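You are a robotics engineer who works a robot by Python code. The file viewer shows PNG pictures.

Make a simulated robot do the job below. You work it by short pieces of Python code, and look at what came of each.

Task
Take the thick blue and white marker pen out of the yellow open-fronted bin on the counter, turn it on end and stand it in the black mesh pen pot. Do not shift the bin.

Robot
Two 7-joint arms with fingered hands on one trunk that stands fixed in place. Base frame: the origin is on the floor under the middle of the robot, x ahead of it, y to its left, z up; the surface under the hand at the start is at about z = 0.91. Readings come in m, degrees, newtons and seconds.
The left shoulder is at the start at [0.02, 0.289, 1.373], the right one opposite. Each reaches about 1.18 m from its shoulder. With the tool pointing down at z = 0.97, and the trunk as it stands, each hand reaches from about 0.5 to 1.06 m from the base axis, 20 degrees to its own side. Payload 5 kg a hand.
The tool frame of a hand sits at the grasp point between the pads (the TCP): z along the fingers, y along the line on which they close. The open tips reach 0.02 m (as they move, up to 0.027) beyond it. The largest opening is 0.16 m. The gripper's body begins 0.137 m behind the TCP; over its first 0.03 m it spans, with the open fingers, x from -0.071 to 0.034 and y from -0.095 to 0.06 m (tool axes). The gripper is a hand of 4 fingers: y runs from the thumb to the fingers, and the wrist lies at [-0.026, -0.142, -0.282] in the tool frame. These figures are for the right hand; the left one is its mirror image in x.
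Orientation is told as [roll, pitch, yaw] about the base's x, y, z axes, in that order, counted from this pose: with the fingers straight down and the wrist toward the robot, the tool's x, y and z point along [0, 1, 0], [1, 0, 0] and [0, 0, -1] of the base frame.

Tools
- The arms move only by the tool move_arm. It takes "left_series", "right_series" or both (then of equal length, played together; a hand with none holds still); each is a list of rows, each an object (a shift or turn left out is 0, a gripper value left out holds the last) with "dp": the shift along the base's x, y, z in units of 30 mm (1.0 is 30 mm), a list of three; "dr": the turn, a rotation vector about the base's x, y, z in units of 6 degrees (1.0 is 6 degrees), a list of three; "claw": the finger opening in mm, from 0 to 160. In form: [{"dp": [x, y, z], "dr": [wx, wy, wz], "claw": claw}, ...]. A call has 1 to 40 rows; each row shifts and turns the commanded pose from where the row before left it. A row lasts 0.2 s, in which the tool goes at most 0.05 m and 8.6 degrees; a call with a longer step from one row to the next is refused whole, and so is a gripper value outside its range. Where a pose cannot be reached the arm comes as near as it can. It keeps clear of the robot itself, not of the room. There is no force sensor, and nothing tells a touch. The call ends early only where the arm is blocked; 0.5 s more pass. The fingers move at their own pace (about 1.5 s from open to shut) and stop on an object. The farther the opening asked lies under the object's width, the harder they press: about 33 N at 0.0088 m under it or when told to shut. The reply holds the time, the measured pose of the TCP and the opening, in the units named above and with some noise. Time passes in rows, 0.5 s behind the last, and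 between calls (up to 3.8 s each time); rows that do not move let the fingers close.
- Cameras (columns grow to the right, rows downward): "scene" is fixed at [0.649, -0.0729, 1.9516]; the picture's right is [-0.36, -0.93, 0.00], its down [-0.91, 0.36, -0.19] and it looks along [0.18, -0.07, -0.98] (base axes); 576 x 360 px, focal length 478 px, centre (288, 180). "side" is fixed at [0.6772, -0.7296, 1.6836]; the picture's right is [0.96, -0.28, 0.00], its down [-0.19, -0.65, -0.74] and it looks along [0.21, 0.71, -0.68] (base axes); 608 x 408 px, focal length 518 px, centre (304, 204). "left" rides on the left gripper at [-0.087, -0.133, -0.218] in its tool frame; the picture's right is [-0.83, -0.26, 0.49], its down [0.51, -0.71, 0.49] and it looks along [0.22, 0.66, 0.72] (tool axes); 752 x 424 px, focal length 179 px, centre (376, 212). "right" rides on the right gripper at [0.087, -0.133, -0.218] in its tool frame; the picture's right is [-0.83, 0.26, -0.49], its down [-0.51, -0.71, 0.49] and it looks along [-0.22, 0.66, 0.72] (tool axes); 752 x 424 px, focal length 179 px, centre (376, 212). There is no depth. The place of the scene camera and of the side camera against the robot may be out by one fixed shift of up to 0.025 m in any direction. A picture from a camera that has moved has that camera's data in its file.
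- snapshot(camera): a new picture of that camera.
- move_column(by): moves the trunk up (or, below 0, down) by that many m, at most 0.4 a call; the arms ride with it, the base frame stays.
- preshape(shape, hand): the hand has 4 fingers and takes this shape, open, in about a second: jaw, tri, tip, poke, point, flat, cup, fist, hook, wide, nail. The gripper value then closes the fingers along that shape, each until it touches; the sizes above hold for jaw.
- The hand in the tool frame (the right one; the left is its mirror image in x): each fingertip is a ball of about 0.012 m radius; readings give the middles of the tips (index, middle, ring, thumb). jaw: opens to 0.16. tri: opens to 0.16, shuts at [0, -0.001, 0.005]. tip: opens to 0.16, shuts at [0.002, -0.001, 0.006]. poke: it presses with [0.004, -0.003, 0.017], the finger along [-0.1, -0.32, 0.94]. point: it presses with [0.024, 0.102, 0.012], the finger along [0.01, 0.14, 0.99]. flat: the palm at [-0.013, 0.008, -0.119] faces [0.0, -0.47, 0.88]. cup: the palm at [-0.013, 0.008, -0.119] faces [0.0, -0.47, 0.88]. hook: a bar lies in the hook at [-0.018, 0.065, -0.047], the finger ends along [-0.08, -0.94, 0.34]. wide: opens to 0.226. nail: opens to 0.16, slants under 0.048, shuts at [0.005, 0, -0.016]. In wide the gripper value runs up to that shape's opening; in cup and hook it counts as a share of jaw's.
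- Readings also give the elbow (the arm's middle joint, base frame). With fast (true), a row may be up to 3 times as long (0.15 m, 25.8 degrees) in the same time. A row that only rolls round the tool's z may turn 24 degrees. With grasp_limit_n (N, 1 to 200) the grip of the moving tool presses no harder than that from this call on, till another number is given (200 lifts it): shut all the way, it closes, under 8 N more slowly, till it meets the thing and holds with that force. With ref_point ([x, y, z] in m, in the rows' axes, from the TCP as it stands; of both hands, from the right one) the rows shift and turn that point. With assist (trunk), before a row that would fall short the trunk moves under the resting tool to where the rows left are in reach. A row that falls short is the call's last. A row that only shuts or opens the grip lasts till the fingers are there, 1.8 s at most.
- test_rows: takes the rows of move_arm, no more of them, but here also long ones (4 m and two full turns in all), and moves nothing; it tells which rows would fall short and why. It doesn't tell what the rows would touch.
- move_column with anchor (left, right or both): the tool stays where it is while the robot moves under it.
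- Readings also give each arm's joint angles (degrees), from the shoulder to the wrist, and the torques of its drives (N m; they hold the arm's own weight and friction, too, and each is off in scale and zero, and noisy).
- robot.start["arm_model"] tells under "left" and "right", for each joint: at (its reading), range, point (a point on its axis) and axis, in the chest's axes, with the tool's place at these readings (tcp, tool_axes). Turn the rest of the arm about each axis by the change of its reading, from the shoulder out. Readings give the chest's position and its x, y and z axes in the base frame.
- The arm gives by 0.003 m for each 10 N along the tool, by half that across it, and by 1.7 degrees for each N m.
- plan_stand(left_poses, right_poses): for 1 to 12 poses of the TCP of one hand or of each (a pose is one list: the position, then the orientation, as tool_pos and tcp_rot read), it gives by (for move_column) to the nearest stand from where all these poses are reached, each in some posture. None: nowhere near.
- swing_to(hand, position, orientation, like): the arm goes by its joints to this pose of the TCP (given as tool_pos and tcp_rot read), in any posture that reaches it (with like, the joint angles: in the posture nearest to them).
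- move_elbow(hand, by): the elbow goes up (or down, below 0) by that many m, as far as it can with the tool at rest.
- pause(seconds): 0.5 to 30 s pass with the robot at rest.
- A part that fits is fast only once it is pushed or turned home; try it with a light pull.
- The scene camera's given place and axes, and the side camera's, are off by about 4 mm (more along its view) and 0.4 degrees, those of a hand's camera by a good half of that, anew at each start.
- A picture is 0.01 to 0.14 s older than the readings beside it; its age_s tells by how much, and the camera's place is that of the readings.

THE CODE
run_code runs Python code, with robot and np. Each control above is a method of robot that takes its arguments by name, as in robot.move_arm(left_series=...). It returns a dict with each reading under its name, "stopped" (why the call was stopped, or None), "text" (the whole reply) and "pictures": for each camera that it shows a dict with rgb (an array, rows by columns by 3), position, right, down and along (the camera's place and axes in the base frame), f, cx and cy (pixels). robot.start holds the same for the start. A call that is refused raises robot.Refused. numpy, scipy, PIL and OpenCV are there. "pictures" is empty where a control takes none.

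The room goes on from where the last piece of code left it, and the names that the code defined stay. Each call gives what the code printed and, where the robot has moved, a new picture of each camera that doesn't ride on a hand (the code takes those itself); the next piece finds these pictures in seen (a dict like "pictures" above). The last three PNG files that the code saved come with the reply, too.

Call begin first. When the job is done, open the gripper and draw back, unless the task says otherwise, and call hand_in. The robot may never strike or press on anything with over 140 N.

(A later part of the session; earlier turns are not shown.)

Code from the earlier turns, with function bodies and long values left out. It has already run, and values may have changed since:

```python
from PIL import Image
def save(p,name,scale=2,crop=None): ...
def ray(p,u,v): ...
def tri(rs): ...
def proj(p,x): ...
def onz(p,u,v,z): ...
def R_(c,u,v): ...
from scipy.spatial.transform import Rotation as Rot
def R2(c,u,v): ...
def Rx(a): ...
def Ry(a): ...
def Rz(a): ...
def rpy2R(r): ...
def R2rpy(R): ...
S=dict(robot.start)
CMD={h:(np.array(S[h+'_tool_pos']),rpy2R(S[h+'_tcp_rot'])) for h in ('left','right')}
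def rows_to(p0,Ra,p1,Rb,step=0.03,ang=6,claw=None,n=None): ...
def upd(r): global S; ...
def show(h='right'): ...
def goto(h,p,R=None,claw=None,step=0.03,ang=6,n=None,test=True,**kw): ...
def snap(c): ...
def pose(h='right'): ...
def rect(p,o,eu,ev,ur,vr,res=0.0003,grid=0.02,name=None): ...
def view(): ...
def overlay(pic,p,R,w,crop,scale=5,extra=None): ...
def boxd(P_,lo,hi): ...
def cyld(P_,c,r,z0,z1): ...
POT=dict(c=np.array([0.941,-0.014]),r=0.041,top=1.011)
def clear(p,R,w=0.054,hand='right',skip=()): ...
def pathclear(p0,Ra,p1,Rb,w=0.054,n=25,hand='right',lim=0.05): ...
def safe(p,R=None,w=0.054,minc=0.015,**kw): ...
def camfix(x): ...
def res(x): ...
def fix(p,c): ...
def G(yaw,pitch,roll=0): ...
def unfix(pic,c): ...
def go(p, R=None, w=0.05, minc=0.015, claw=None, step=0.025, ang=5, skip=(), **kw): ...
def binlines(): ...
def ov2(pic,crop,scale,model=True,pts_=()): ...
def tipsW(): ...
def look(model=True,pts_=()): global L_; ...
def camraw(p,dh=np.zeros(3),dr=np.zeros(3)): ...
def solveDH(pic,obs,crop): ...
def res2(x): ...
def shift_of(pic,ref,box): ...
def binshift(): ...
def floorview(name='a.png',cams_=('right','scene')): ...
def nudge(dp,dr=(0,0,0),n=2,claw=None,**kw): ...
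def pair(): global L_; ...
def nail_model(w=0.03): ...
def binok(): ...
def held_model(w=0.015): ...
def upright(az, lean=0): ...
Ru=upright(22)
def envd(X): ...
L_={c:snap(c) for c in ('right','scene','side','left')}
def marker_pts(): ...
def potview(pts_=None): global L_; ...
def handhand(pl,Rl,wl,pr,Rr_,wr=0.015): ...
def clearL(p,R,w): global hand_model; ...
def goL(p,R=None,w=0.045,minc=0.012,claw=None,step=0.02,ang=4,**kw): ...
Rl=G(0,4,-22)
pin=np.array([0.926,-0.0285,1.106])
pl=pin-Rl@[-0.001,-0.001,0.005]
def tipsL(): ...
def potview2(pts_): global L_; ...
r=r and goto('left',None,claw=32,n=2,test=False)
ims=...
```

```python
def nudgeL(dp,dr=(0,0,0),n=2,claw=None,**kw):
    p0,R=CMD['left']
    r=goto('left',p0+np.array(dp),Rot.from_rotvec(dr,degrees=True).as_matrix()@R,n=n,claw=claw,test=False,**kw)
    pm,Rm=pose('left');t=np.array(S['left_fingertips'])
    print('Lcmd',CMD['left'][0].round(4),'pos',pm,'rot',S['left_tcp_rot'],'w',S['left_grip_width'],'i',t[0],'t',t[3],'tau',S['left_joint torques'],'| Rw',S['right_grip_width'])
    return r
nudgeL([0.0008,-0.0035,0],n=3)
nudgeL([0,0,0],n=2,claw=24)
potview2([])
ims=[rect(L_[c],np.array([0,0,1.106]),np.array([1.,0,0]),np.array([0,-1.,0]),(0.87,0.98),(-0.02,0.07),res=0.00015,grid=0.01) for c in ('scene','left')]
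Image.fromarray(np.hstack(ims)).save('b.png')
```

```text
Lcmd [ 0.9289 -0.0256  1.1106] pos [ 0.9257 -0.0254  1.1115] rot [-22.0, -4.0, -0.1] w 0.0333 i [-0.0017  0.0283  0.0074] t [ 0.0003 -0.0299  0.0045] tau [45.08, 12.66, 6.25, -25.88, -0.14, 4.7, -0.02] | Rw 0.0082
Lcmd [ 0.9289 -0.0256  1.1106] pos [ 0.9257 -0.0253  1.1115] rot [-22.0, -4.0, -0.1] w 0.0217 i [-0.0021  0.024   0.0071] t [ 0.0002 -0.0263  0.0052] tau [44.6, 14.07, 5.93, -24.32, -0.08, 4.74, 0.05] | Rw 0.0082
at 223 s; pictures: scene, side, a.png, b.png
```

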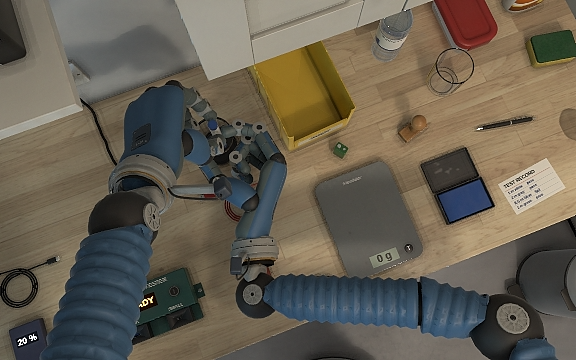

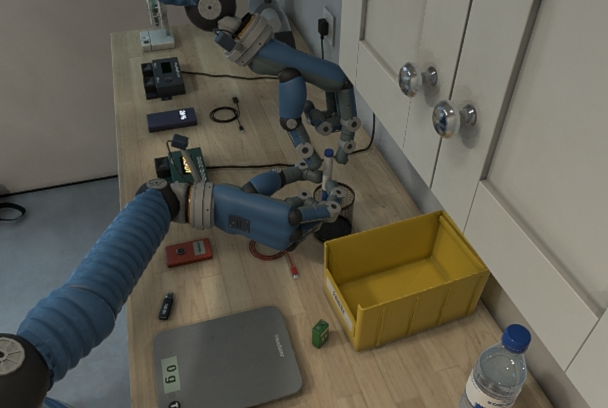

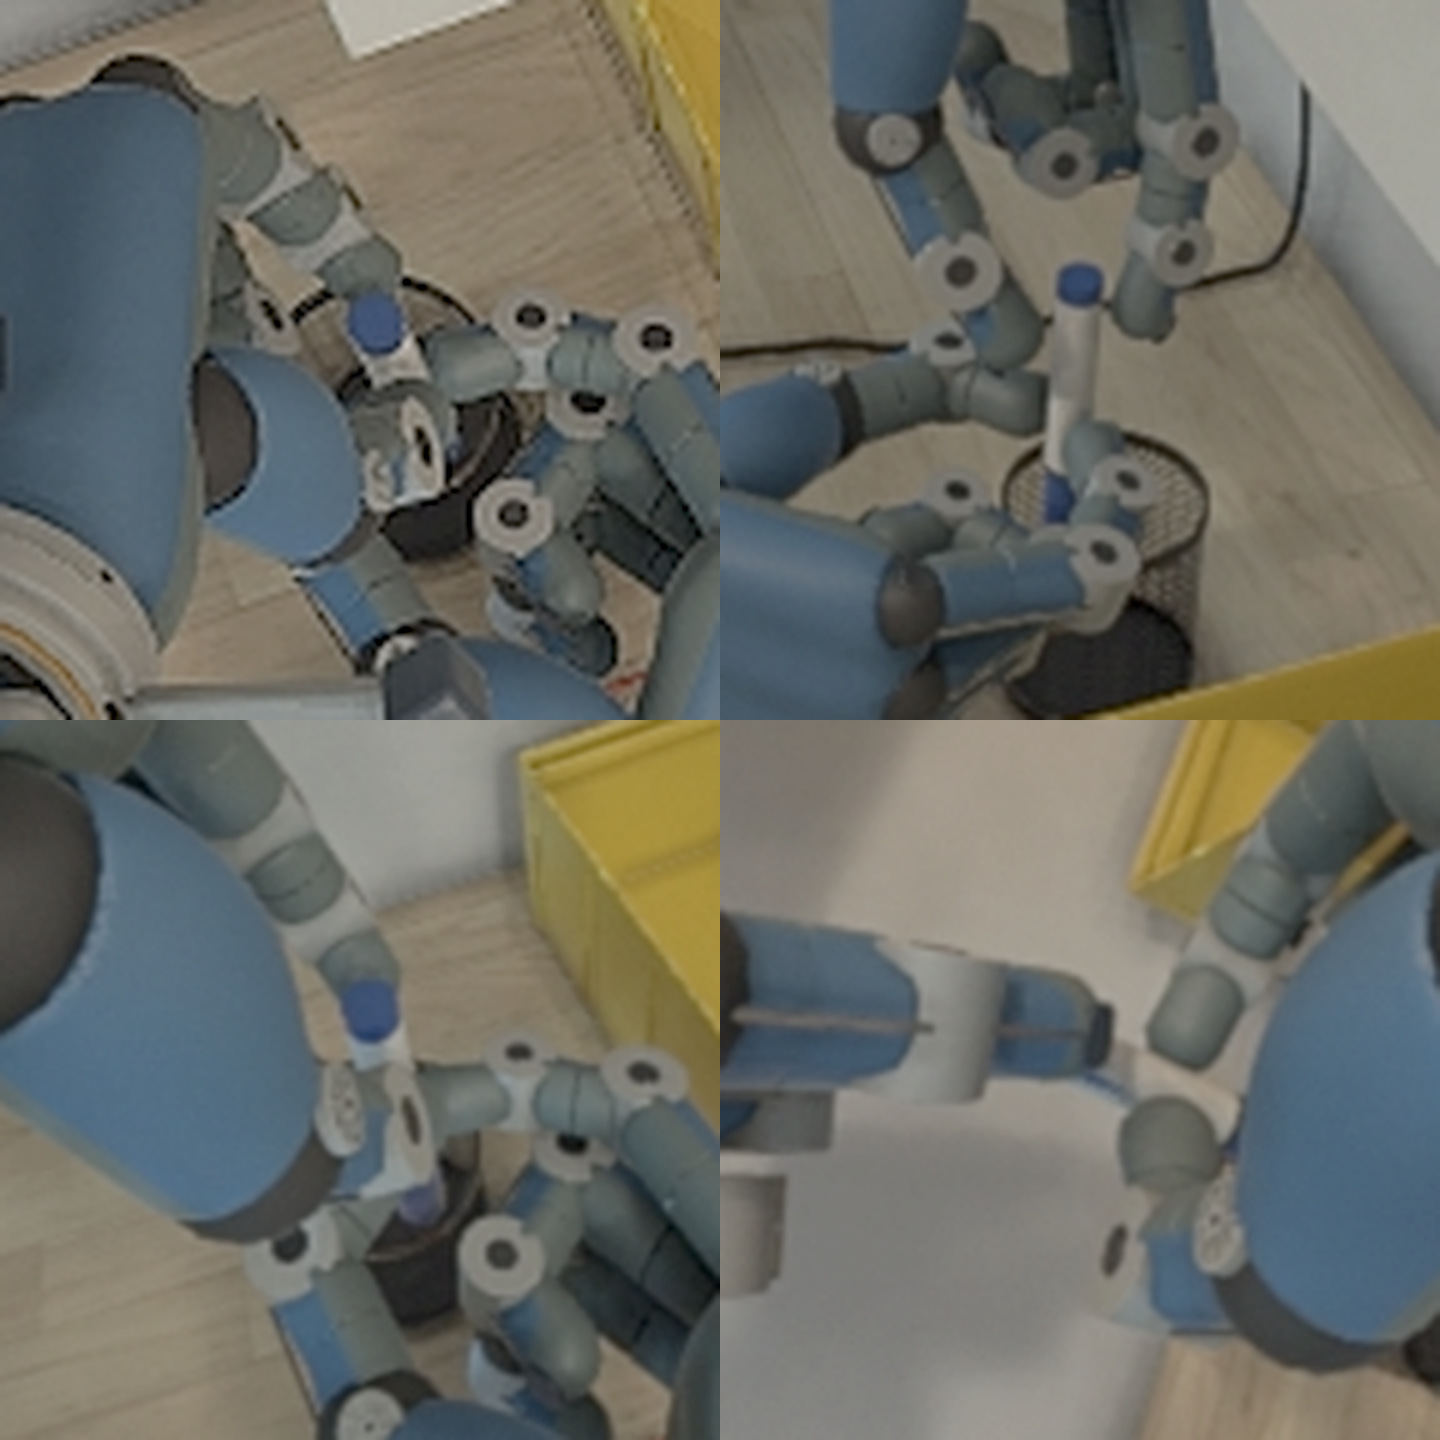

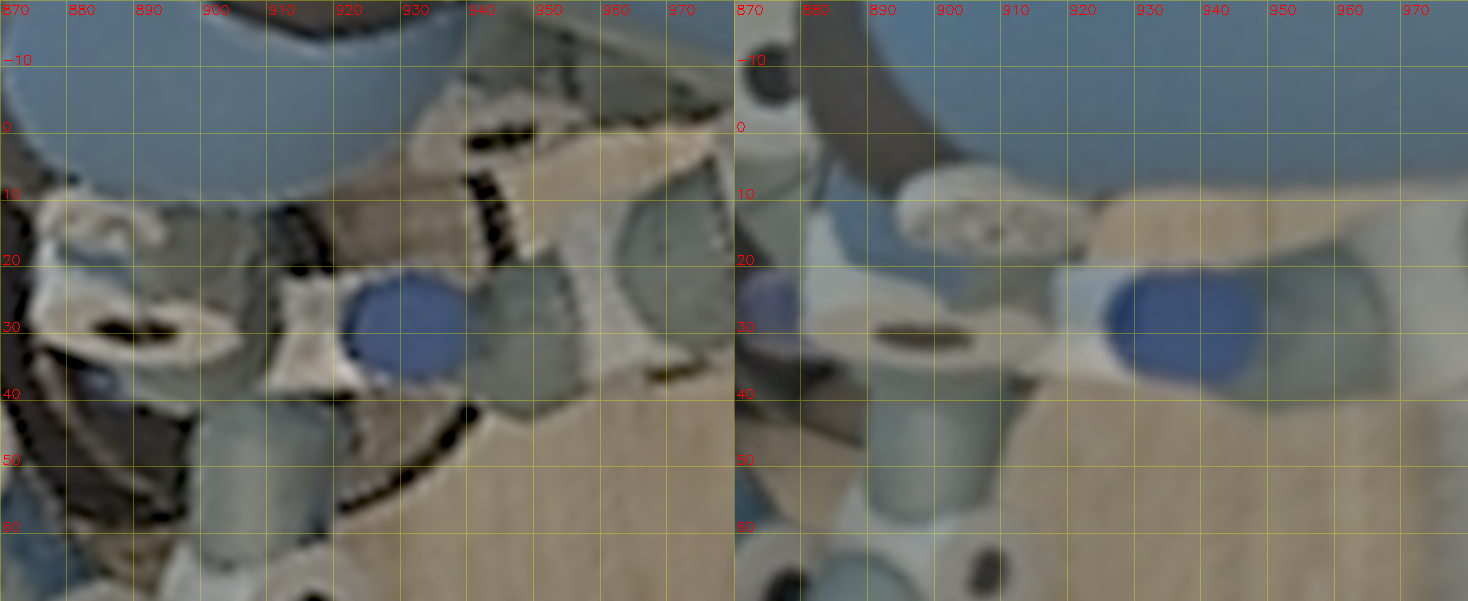

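```python
nudgeL([0,0,0],n=1,claw=0,grasp_limit_n=6)
upd(robot.pause(seconds=1.0));show('left');show('right')
potview2([])
```

```text
Lcmd [ 0.9289 -0.0256  1.1106] pos [ 0.9257 -0.0253  1.1114] rot [-22.0, -4.0, 0.0] w 0.0102 i [-0.0034  0.0184  0.0069] t [-0.0002 -0.02    0.0042] tau [44.18, 12.17, 5.82, -26.42, -0.18, 4.74, -0.01] | Rw 0.0082
t 225.1 left pos [ 0.9258 -0.0253  1.1114] rot [-22.0, -4.1, 0.0] w 0.0102 stopped None
  tips [[-0.0028, 0.0166, 0.0076], [0.0146, -0.0042, -0.0924], [0.0452, -0.0071, -0.1025], [-0.0001, -0.0215, 0.0047]] 
  q [123.2, -7.3, 14.7, 66.8, 8.6, -11.0, 9.7] tau [45.63, 12.95, 5.82, -25.92, -0.32, 4.34, -0.1] elbow [0.408, 0.2243, 1.5593] chest [0.0125, -0.0008, 1.3412]
t 225.1 right pos [ 0.9361 -0.0257  1.0528] rot [87.7, 6.8, -68.3] w 0.0082 stopped None
  tips [[0.0072, 0.0151, -0.0151], [-0.0155, -0.0055, -0.0893], [-0.0454, -0.009, -0.0997], [0.0029, -0.0217, -0.0167]] 
  q [64.6, 12.6, 89.8, 76.9, -19.3, 80.8, 14.4] tau [36.45, -1.1, 14.21, 5.46, -8.32, 1.15, -0.21] elbow [0.4201, -0.3509, 1.1533] chest [0.0125, -0.0008, 1.3412]
at 225 s; pictures: scene, side, a.png
```

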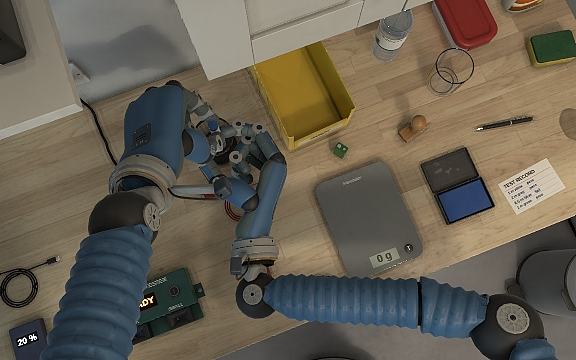

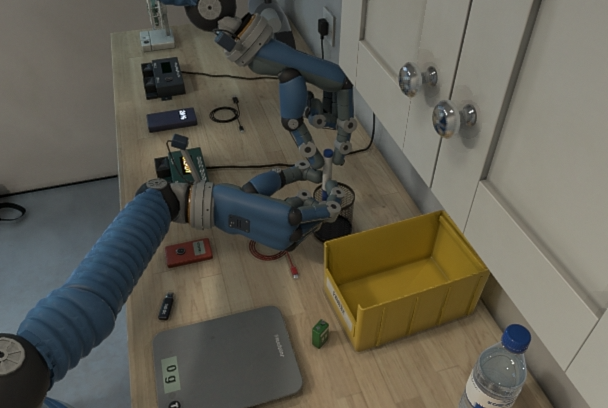

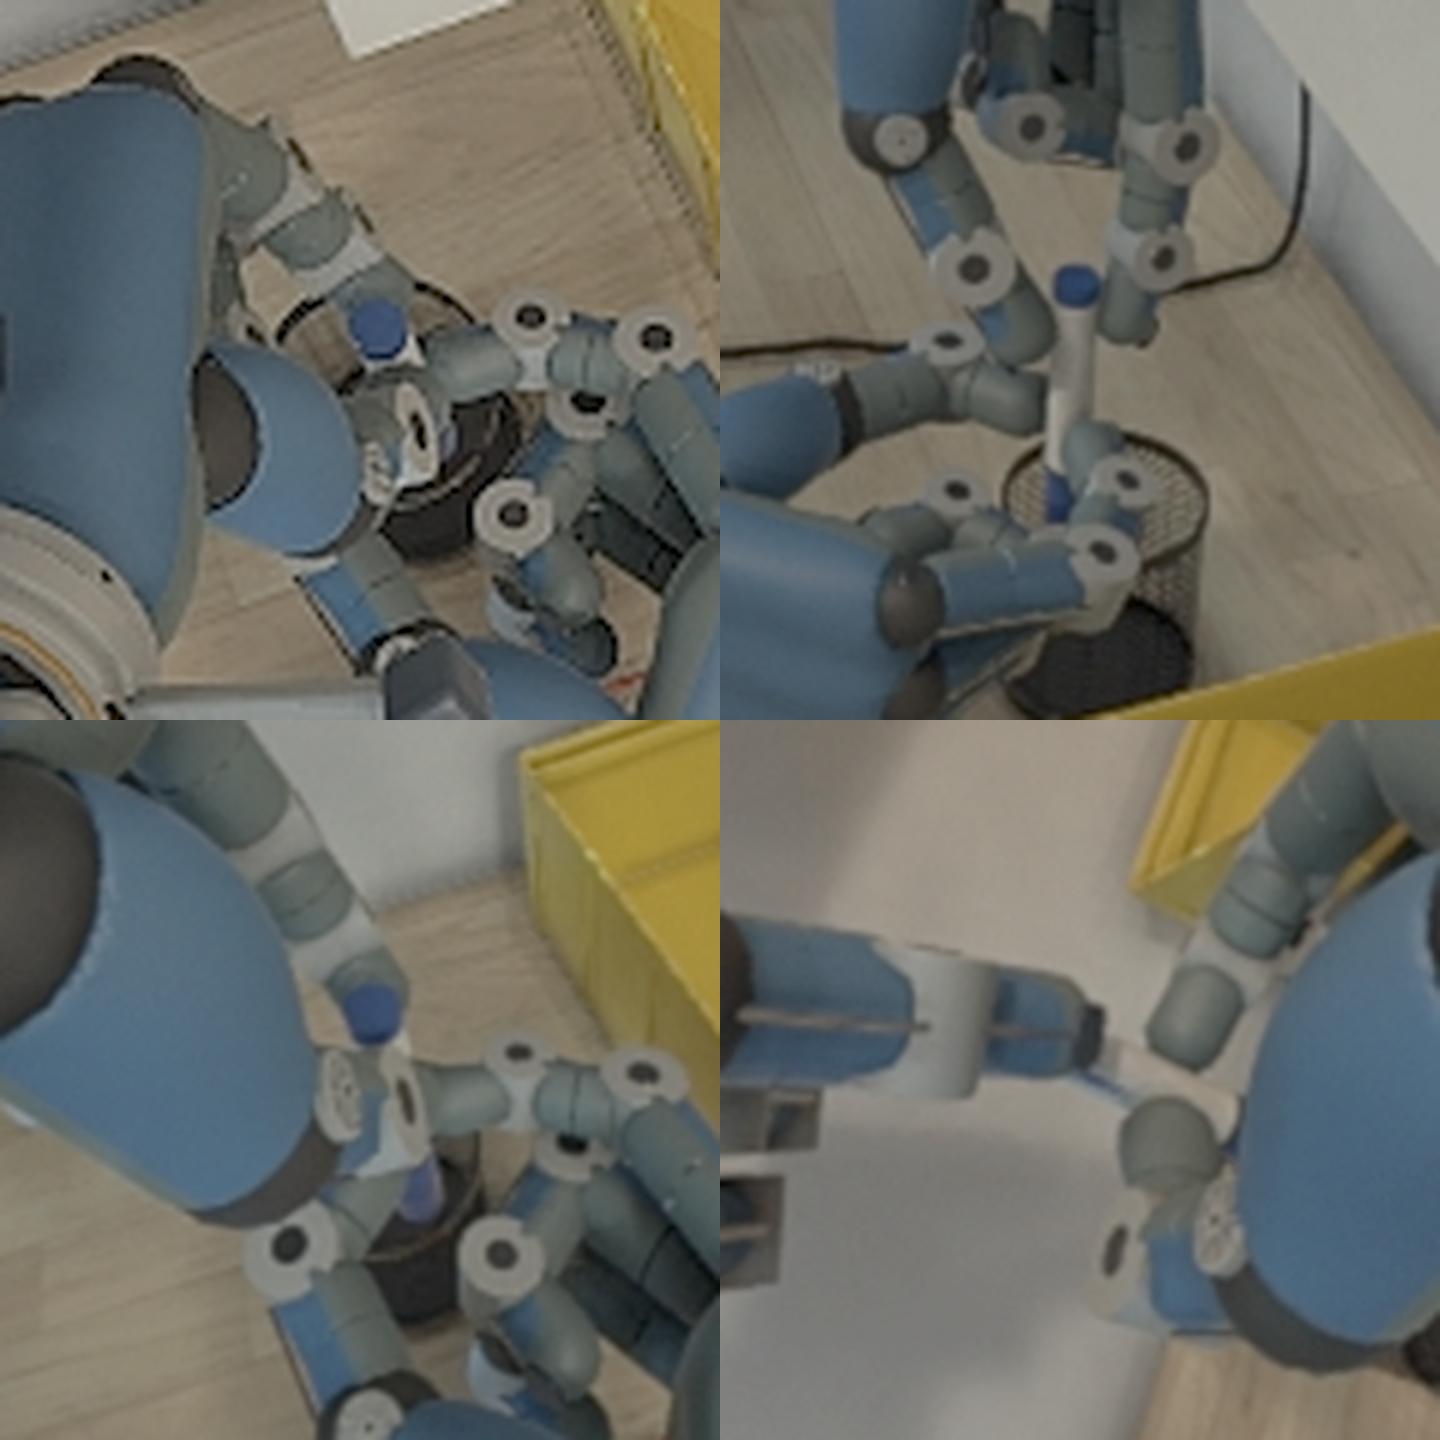

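```python
back=-np.array([np.cos(np.radians(22)),np.sin(np.radians(22)),0])
pr,Rr_=pose()
print([handhand(*pose('left'),0.015,pr+back*d,Rr_,0.038) for d in (0,0.02,0.04,0.07,0.1)])
nudge([0,0,0],n=3,claw=38)
print('left w',S['left_grip_width'])
r=go(pr+back*0.03,Ru,w=0.038,step=0.006,minc=0.008)
r=r and go(pr+back*0.11+[0,-0.03,0.01],Ru,w=0.038,step=0.015,minc=0.008)
show('left')
potview([])
```

```text
[(0.0252, 'tt', 'tt'), (0.0241, 'tt', 'tt'), (0.0303, 'tt', 'tt'), (0.0492, 'tt', 'tt'), (0.0702, 'td', 'tt')]
cmd [ 0.9393 -0.0272  1.047 ] pos [ 0.9362 -0.0256  1.0528] d [-3.1  1.6  5.8] rot [87.7, 6.8, -68.3] w 0.0364 i [ 0.005   0.0304 -0.0139] t [ 0.0028 -0.0334 -0.0172] tau [36.35, -1.2, 13.8, 5.8, -8.31, 1.45, -0.13]
left w 0.0076
clear {'wallL': (0.0148, 'ip', 1.0), 'flL': (0.0148, 'ip', 1.0), 'pot': (0.015, 'rd', 0.0)}
  at [ 0.9087 -0.0378  1.0526] err mm [ 0.4 -0.9 -0.2] rot err [-0.13  0.09 -0.11] w 0.0364 q [64.1, 15.7, 89.0, 83.4, -19.6, 84.4, 14.1] elb [0.4166, -0.3758, 1.149]
clear {'wallL': (0.008, 'ip', 0.17), 'flL': (0.008, 'ip', 0.17)}
  at [ 0.8344 -0.0928  1.0631] err mm [0.3 4.1 0.3] rot err [-0.    0.04 -0.12] w 0.0364 q [62.0, 25.9, 88.6, 100.9, -21.7, 91.5, 12.5] elb [0.3863, -0.451, 1.1462]
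t 231.2 left pos [ 0.9265 -0.026   1.1102] rot [-22.0, -4.0, -0.1] w 0.0076 stopped None
  tips [[-0.0028, 0.0166, 0.0076], [0.0146, -0.0042, -0.0924], [0.0459, -0.0062, -0.1028], [0.0001, -0.0206, 0.0056]] 
  q [123.0, -7.4, 14.7, 66.7, 8.6, -11.1, 9.7] tau [45.7, 12.73, 5.77, -25.5, -0.36, 4.58, 0.0] elbow [0.408, 0.2243, 1.5593] chest [0.0125, -0.0012, 1.3432]
pot px shift scene (0.17, 0.0, 0.62) side (0.17, 0.0, 0.99)
at 231 s; pictures: scene, side, a.png
```

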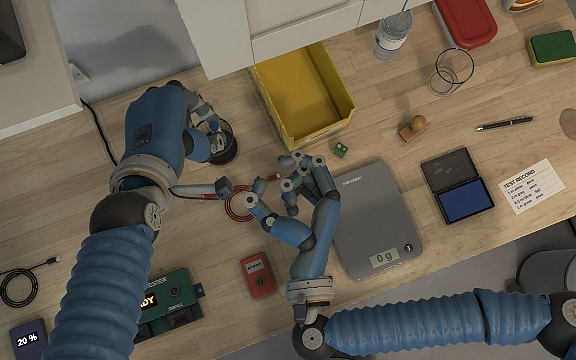

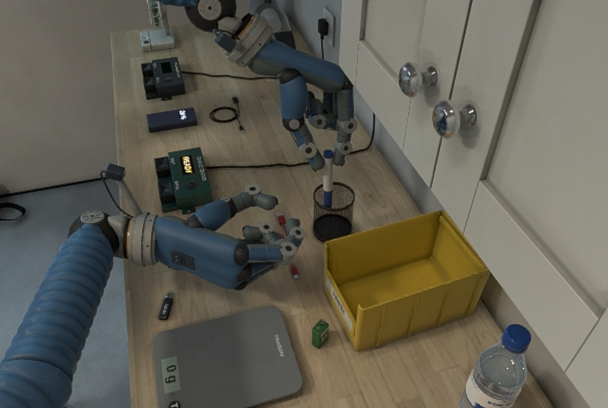

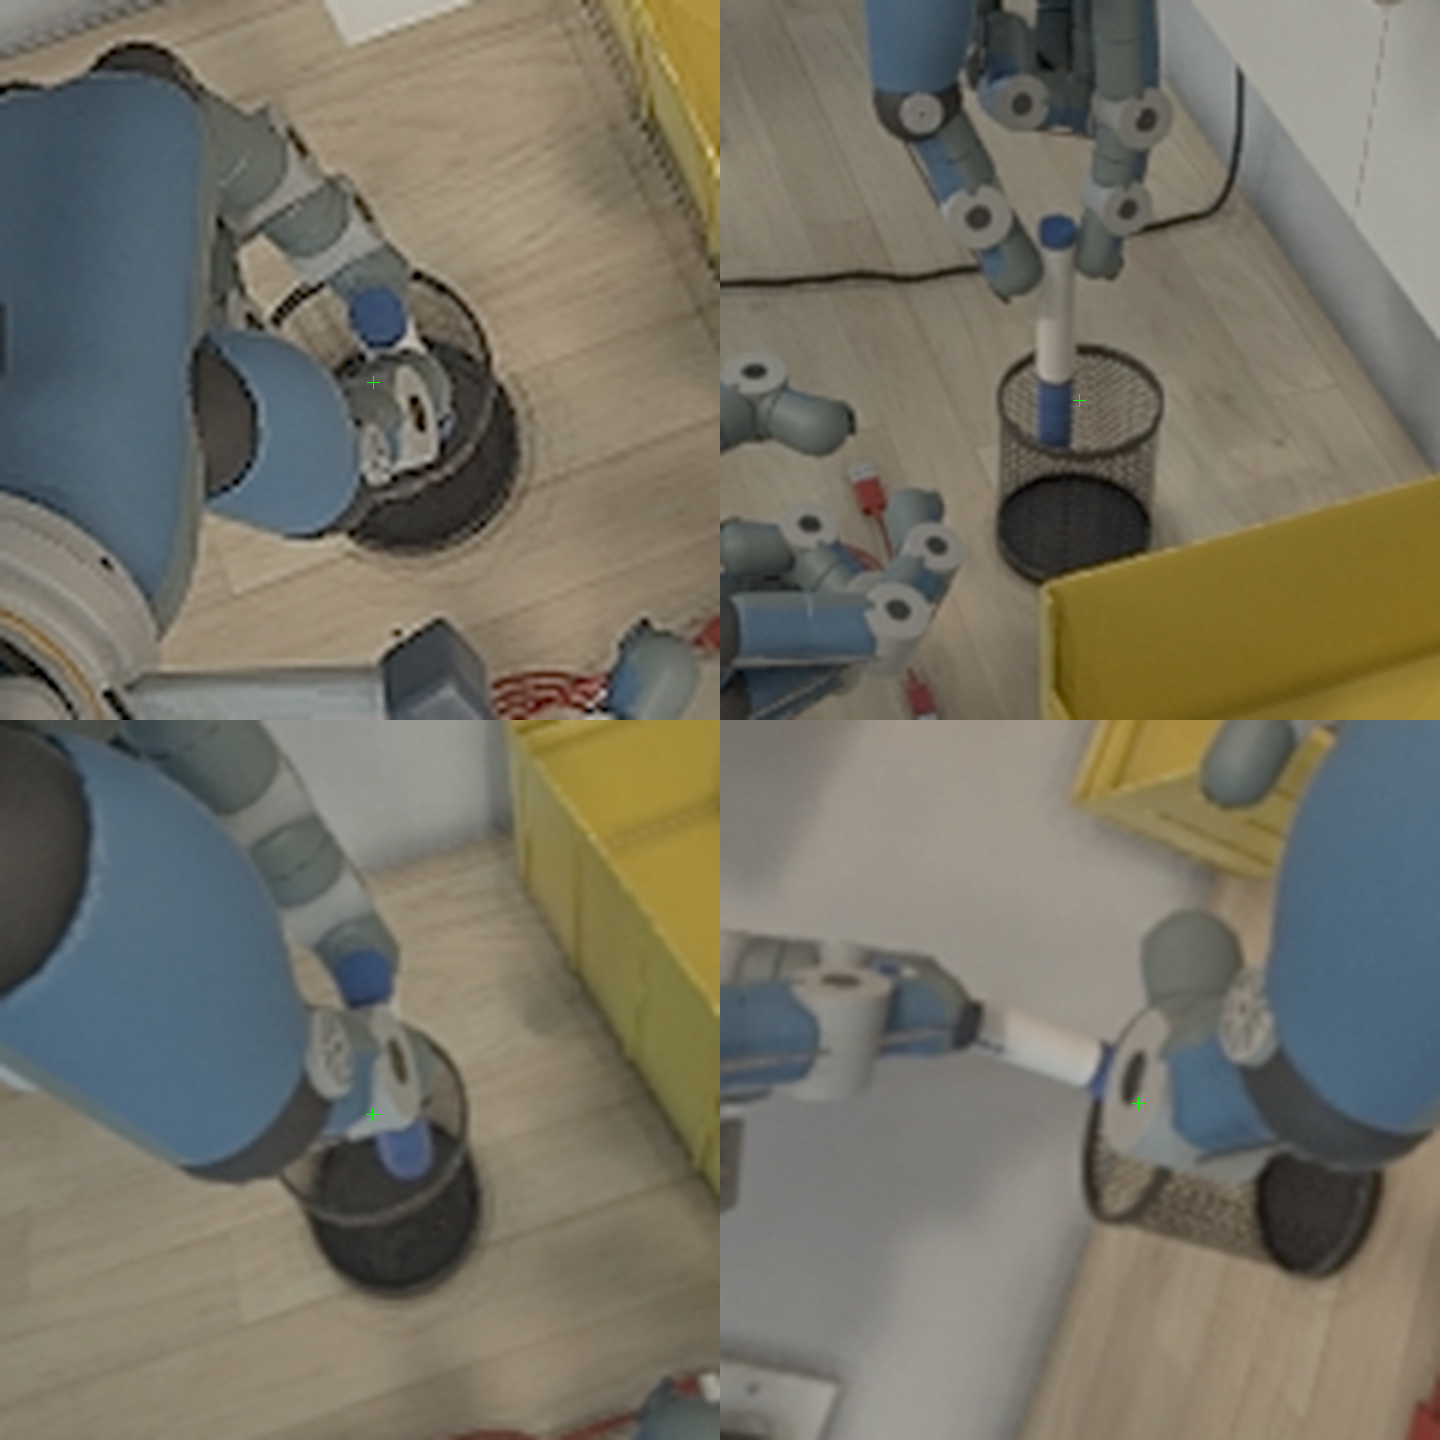

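```python
binshift()
pL,RL=pose('left')
B=np.array([0.926,-0.029,0.985]);Btool=RL.T@(B-pL)
def poseB(Bw,lean):
    R=Rx(lean)@Rl;return np.array(Bw)-R@Btool,R
r=goL(*poseB([0.9424,-0.024,0.96],0),w=0.012,step=0.006,minc=0.008)
r=r and goL(*poseB([0.9424,-0.027,0.928],8),w=0.012,step=0.005,ang=1.2,minc=0.008)
pL,RL=pose('left');Bw=pL+RL@Btool;print(Bw);show('left')
potview([Bw,[*POT['c'],0.9165]])
Image.fromarray(ov2(L_['side'],(295,150,375,250),12,False,[])).save('b.png')
```

```text
bin px shift scene front (0.0, 0.0, 0.74) side (0.0, -0.17, 0.94) (0.0, 0.17, 1.0)
clearL {}
  L at [ 0.9436 -0.02    1.0861] err [0.7 1.  0.9] w 0.0076 q [119.2, -6.9, 14.7, 62.6, 8.1, -11.6, 8.7] elb [0.4215, 0.2258, 1.5309] | R [0.8344, -0.093, 1.0634] 0.0364
clearL {'pot': (0.0248, 'tt')}
  L at [ 0.9424 -0.0426  1.0531] err [-0.5 -1.1  0.7] w 0.0111 q [116.9, -16.8, 5.2, 57.5, 8.1, -15.0, 15.1] elb [0.4197, 0.1556, 1.5073] | R [0.8343, -0.0931, 1.0634] 0.0364
[ 0.94158941 -0.02861664  0.92864881]
t 235.4 left pos [ 0.9424 -0.0426  1.0531] rot [-14.2, -3.8, -0.7] w 0.0111 stopped None
  tips [[-0.0023, 0.0178, 0.0071], [0.0146, -0.0042, -0.0924], [0.0459, -0.0062, -0.1028], [-0.0012, -0.0197, 0.004]] 
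  q [116.9, -16.8, 5.2, 57.5, 8.1, -15.0, 15.1] tau [44.88, 14.05, 2.34, -25.82, -0.5, 4.73, -0.04] elbow [0.4197, 0.1556, 1.5073] chest [0.0134, -0.0018, 1.3434]
pot px shift scene (0.5, -0.17, 0.53) side (0.17, 0.0, 0.96)
at 235 s; pictures: scene, side, a.png, b.png
```

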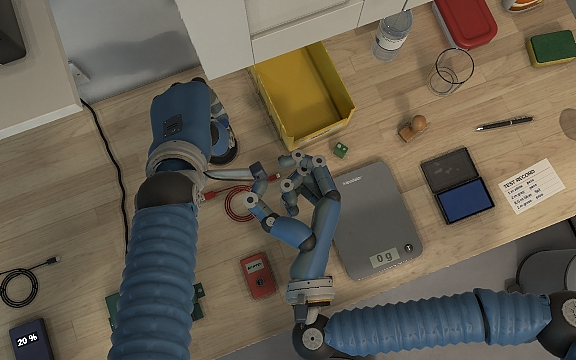

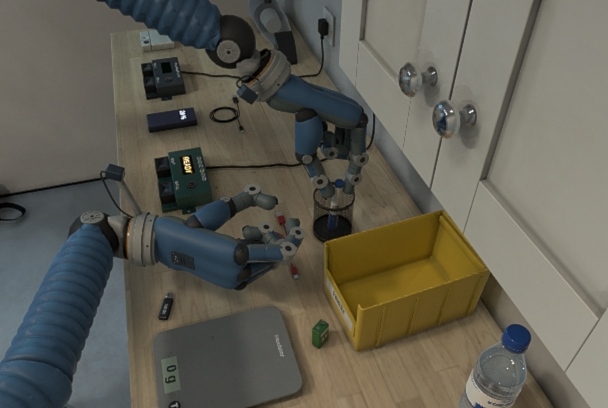

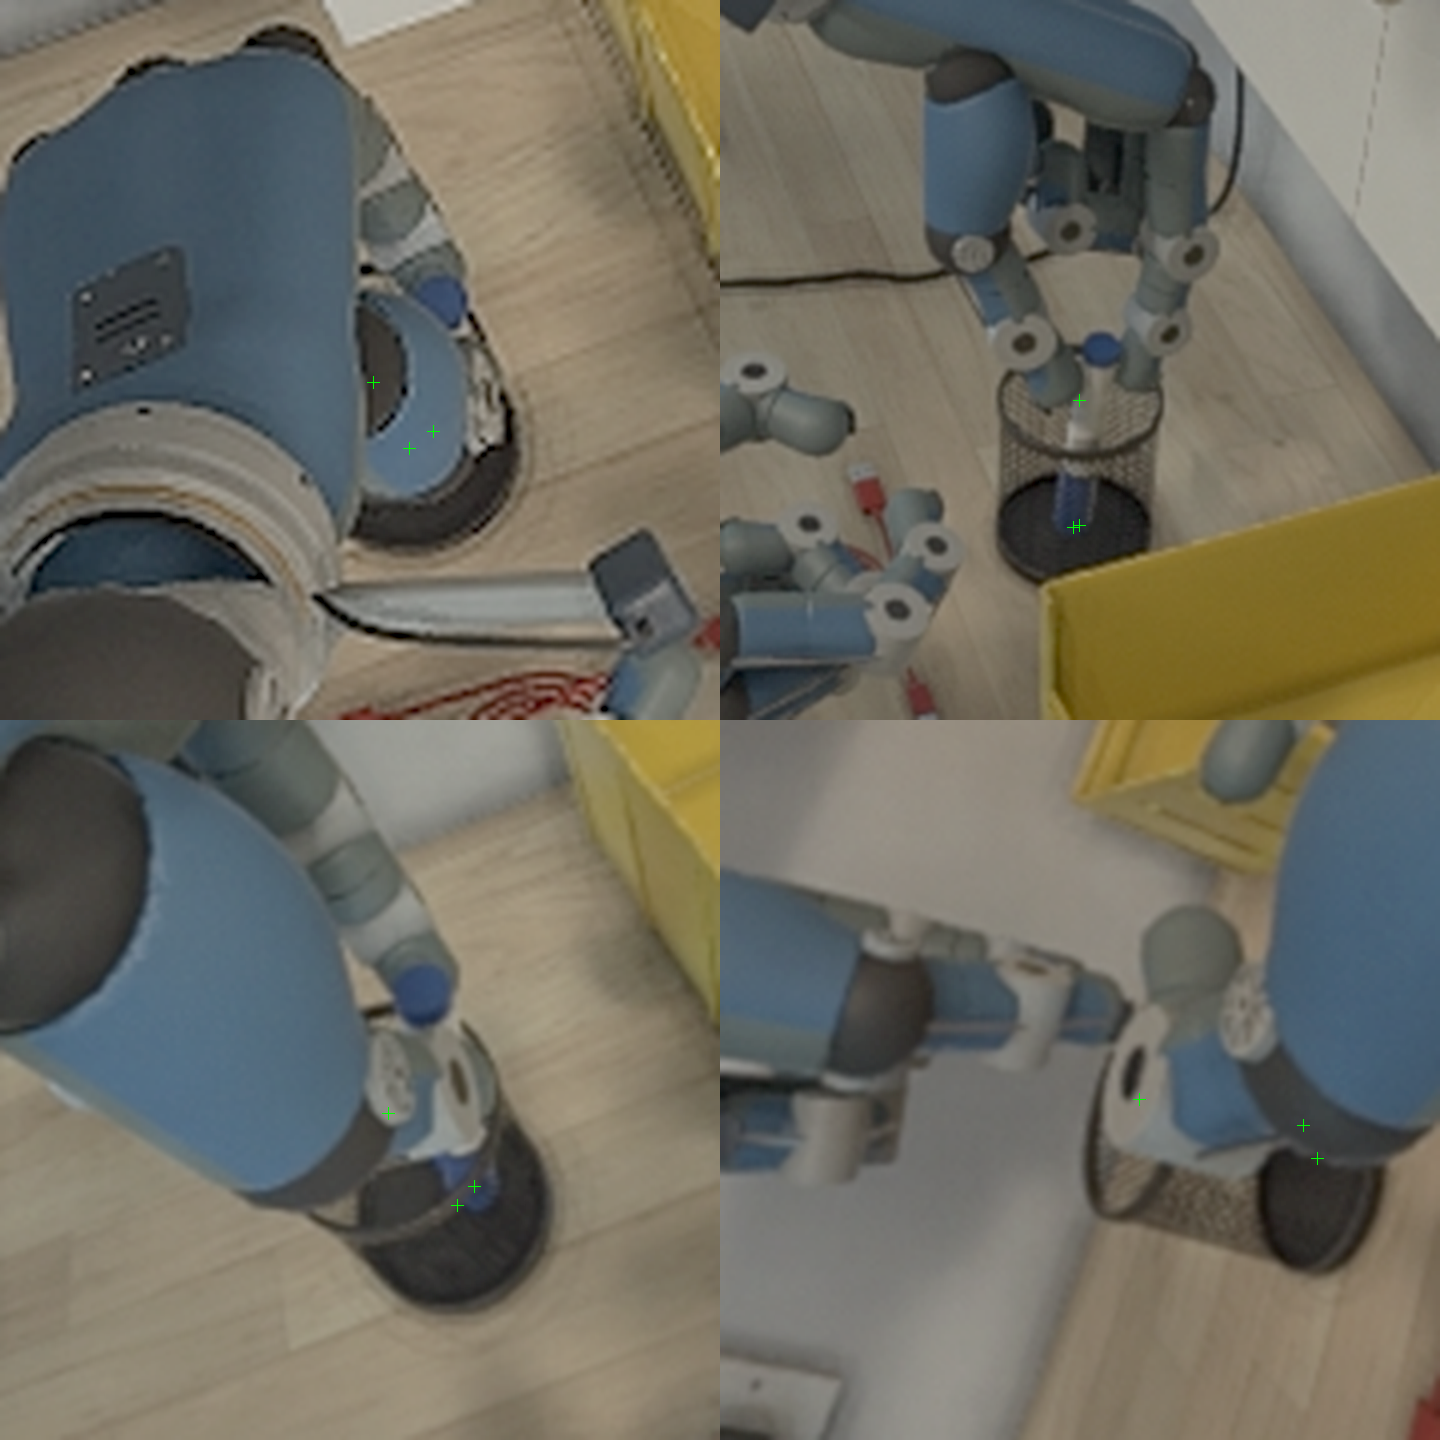

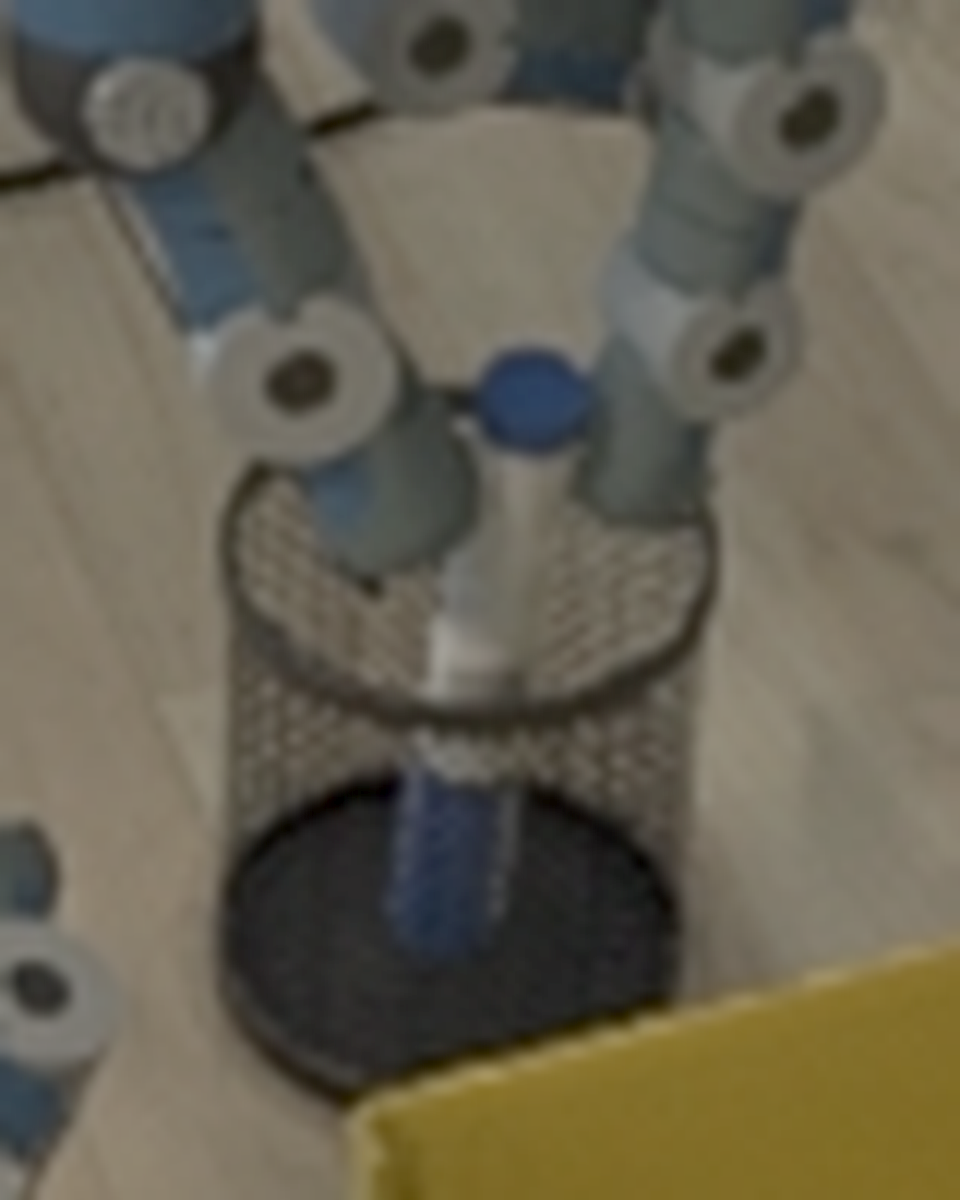

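```python
nudgeL([0,0,-0.005],n=3)
tau0=np.array(S['left_joint torques']);t0=np.array(S['left_fingertips'])
for i in range(6):
    nudgeL([0,0,-0.002],n=2)
    tau=np.array(S['left_joint torques']);pL,RL=pose('left');print('   bottom',(pL+RL@Btool).round(4),clearL(pL,RL,0.012)['pot'])
    if tau[5]<4.65-0.4: print('touch');break
potview([])
Image.fromarray(ov2(L_['side'],(295,150,375,250),12,False,[])).save('b.png')
```

```text
Lcmd [ 0.9446 -0.0421  1.0469] pos [ 0.9426 -0.0408  1.0475] rot [-14.2, -3.8, -0.7] w 0.0111 i [-0.0023  0.0178  0.0071] t [-0.0012 -0.0197  0.004 ] tau [45.1, 14.73, 2.08, -25.36, -0.44, 4.59, -0.08] | Rw 0.0364
Lcmd [ 0.9446 -0.0421  1.0449] pos [ 0.9415 -0.0409  1.046 ] rot [-14.2, -3.7, -0.7] w 0.0111 i [-0.0023  0.0178  0.0071] t [-0.0012 -0.0197  0.004 ] tau [45.94, 13.35, 0.79, -26.62, -0.36, 4.96, -0.01] | Rw 0.0364
   bottom [ 0.9405 -0.0269  0.9216] (0.0185, 'tt')
Lcmd [ 0.9446 -0.0421  1.0429] pos [ 0.9418 -0.0409  1.0424] rot [-14.2, -3.8, -0.7] w 0.0111 i [-0.0023  0.0178  0.0071] t [-0.0012 -0.0197  0.004 ] tau [47.32, 13.97, 2.02, -26.28, -0.32, 4.83, 0.11] | Rw 0.0364
   bottom [ 0.941  -0.0269  0.9179] (0.0148, 'tt')
Lcmd [ 0.9446 -0.0421  1.0409] pos [ 0.9423 -0.0416  1.0426] rot [-14.2, -3.7, -0.7] w 0.0111 i [-0.0023  0.0178  0.0071] t [-0.0012 -0.0197  0.004 ] tau [46.22, 13.68, 2.43, -25.94, -0.48, 5.01, 0.0] | Rw 0.0364
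   bottom [ 0.9413 -0.0276  0.9182] (0.0151, 'tt')
Lcmd [ 0.9446 -0.0421  1.0389] pos [ 0.942  -0.0414  1.0403] rot [-14.2, -3.7, -0.7] w 0.0111 i [-0.0023  0.0178  0.0071] t [-0.0012 -0.0197  0.004 ] tau [45.9, 13.53, 3.25, -26.48, -0.35, 4.67, 0.13] | Rw 0.0364
   bottom [ 0.941  -0.0274  0.9159] (0.0128, 'tt')
Lcmd [ 0.9446 -0.0421  1.0369] pos [ 0.9427 -0.0415  1.0368] rot [-14.2, -3.7, -0.7] w 0.0111 i [-0.0023  0.0178  0.0071] t [-0.0012 -0.0197  0.004 ] tau [46.87, 12.73, 1.21, -25.61, -0.21, 4.73, 0.0] | Rw 0.0364
   bottom [ 0.9417 -0.0275  0.9124] (0.0093, 'tt')
Lcmd [ 0.9446 -0.0421  1.0349] pos [ 0.9434 -0.0413  1.0347] rot [-14.2, -3.7, -0.7] w 0.0111 i [-0.0023  0.0178  0.0071] t [-0.0012 -0.0197  0.004 ] tau [46.58, 13.77, 1.87, -25.02, -0.46, 4.85, -0.02] | Rw 0.0364
   bottom [ 0.9424 -0.0273  0.9103] (0.0072, 'tt')
pot px shift scene (0.33, 0.17, 0.5) side (0.17, 0.0, 0.89)
at 241 s; pictures: scene, side, a.png, b.png
```

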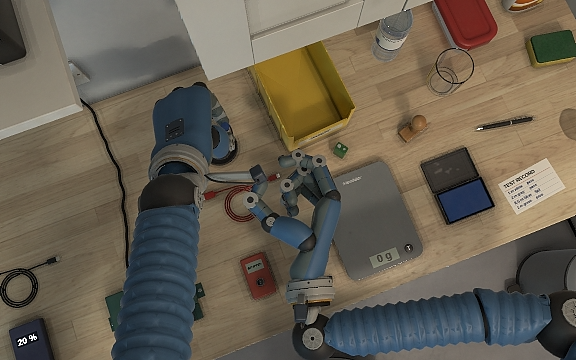

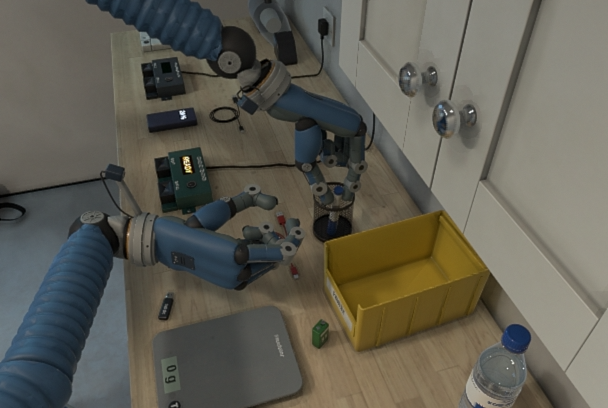

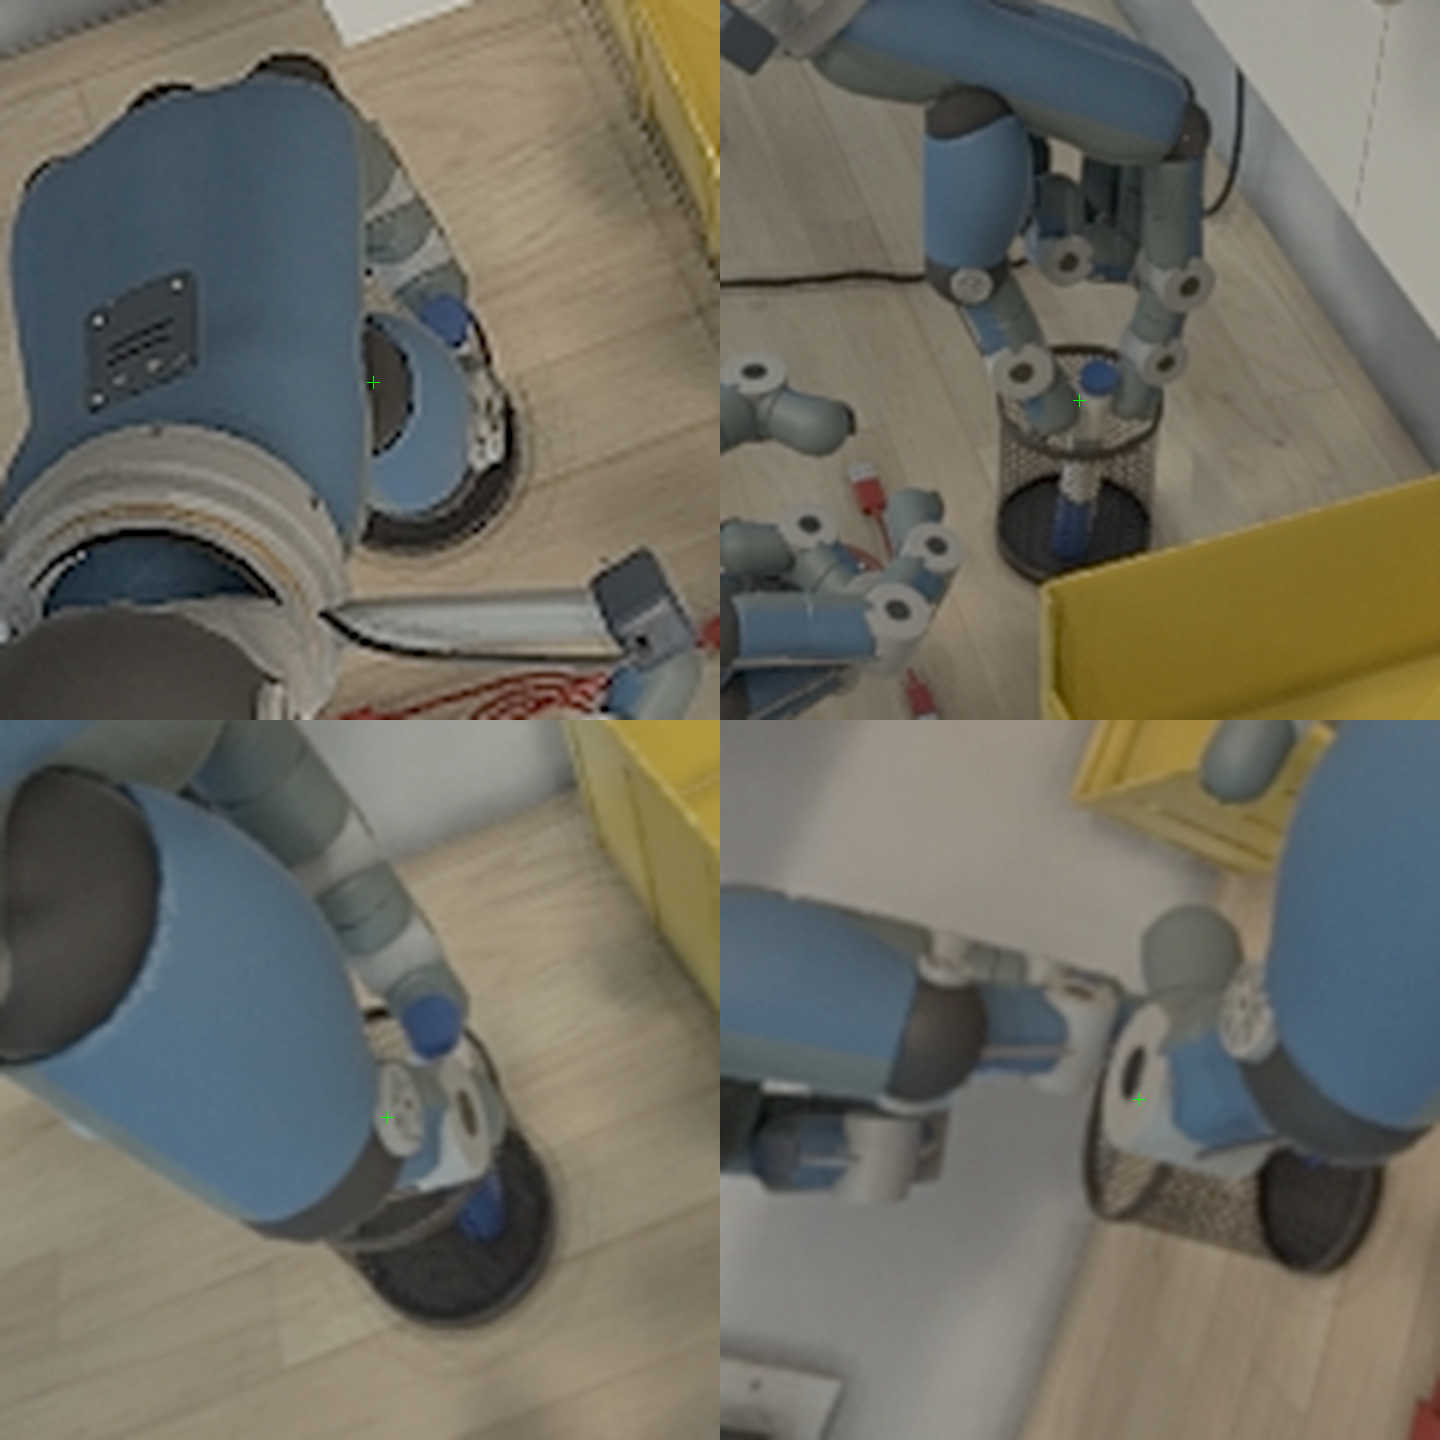

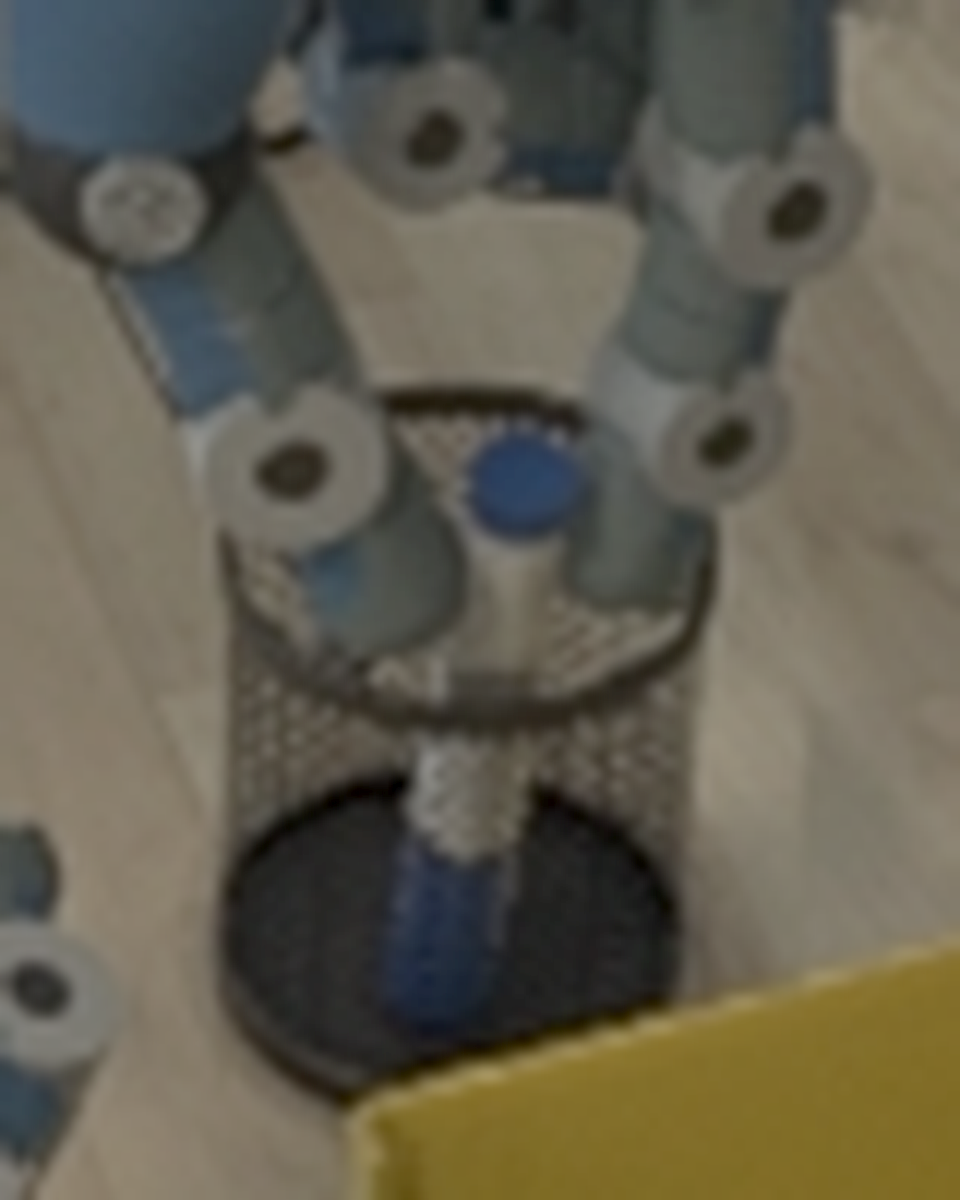

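```python
for i in range(2):
    nudgeL([0,0,-0.0015],n=2)
    tau=np.array(S['left_joint torques']);t=np.array(S['left_fingertips'])
    if tau[5]<4.4 or np.abs(t-t0).max()>1e-4: print('touch');break
nudgeL([0,0,0],n=2,claw=22)
nudgeL([0,0,0.003],n=2,claw=36)
upd(robot.pause(seconds=1.0))
potview([])
Image.fromarray(ov2(L_['side'],(295,150,375,250),12,False,[])).save('b.png')
```

```text
Lcmd [ 0.9446 -0.0421  1.0334] pos [ 0.9431 -0.0414  1.0344] rot [-14.2, -3.8, -0.7] w 0.0112 i [-0.0023  0.0178  0.0071] t [-0.0012 -0.0197  0.004 ] tau [44.81, 13.87, 1.08, -24.88, -0.6, 4.32, -0.07] | Rw 0.0364
touch
Lcmd [ 0.9446 -0.0421  1.0334] pos [ 0.9417 -0.0412  1.033 ] rot [-14.2, -3.8, -0.7] w 0.0222 i [-0.0021  0.0236  0.0075] t [-0.0017 -0.0246  0.0037] tau [47.66, 14.76, 2.03, -25.82, -0.47, 4.91, -0.16] | Rw 0.0364
Lcmd [ 0.9446 -0.0421  1.0364] pos [ 0.9418 -0.0418  1.037 ] rot [-14.2, -3.8, -0.7] w 0.0381 i [-0.002   0.0305  0.0064] t [-0.0002 -0.0317  0.0041] tau [46.21, 14.66, 1.76, -25.97, -0.45, 4.8, 0.0] | Rw 0.0364
pot px shift scene (0.33, 0.0, 0.45) side (0.17, 0.0, 0.89)
at 245 s; pictures: scene, side, a.png, b.png
```

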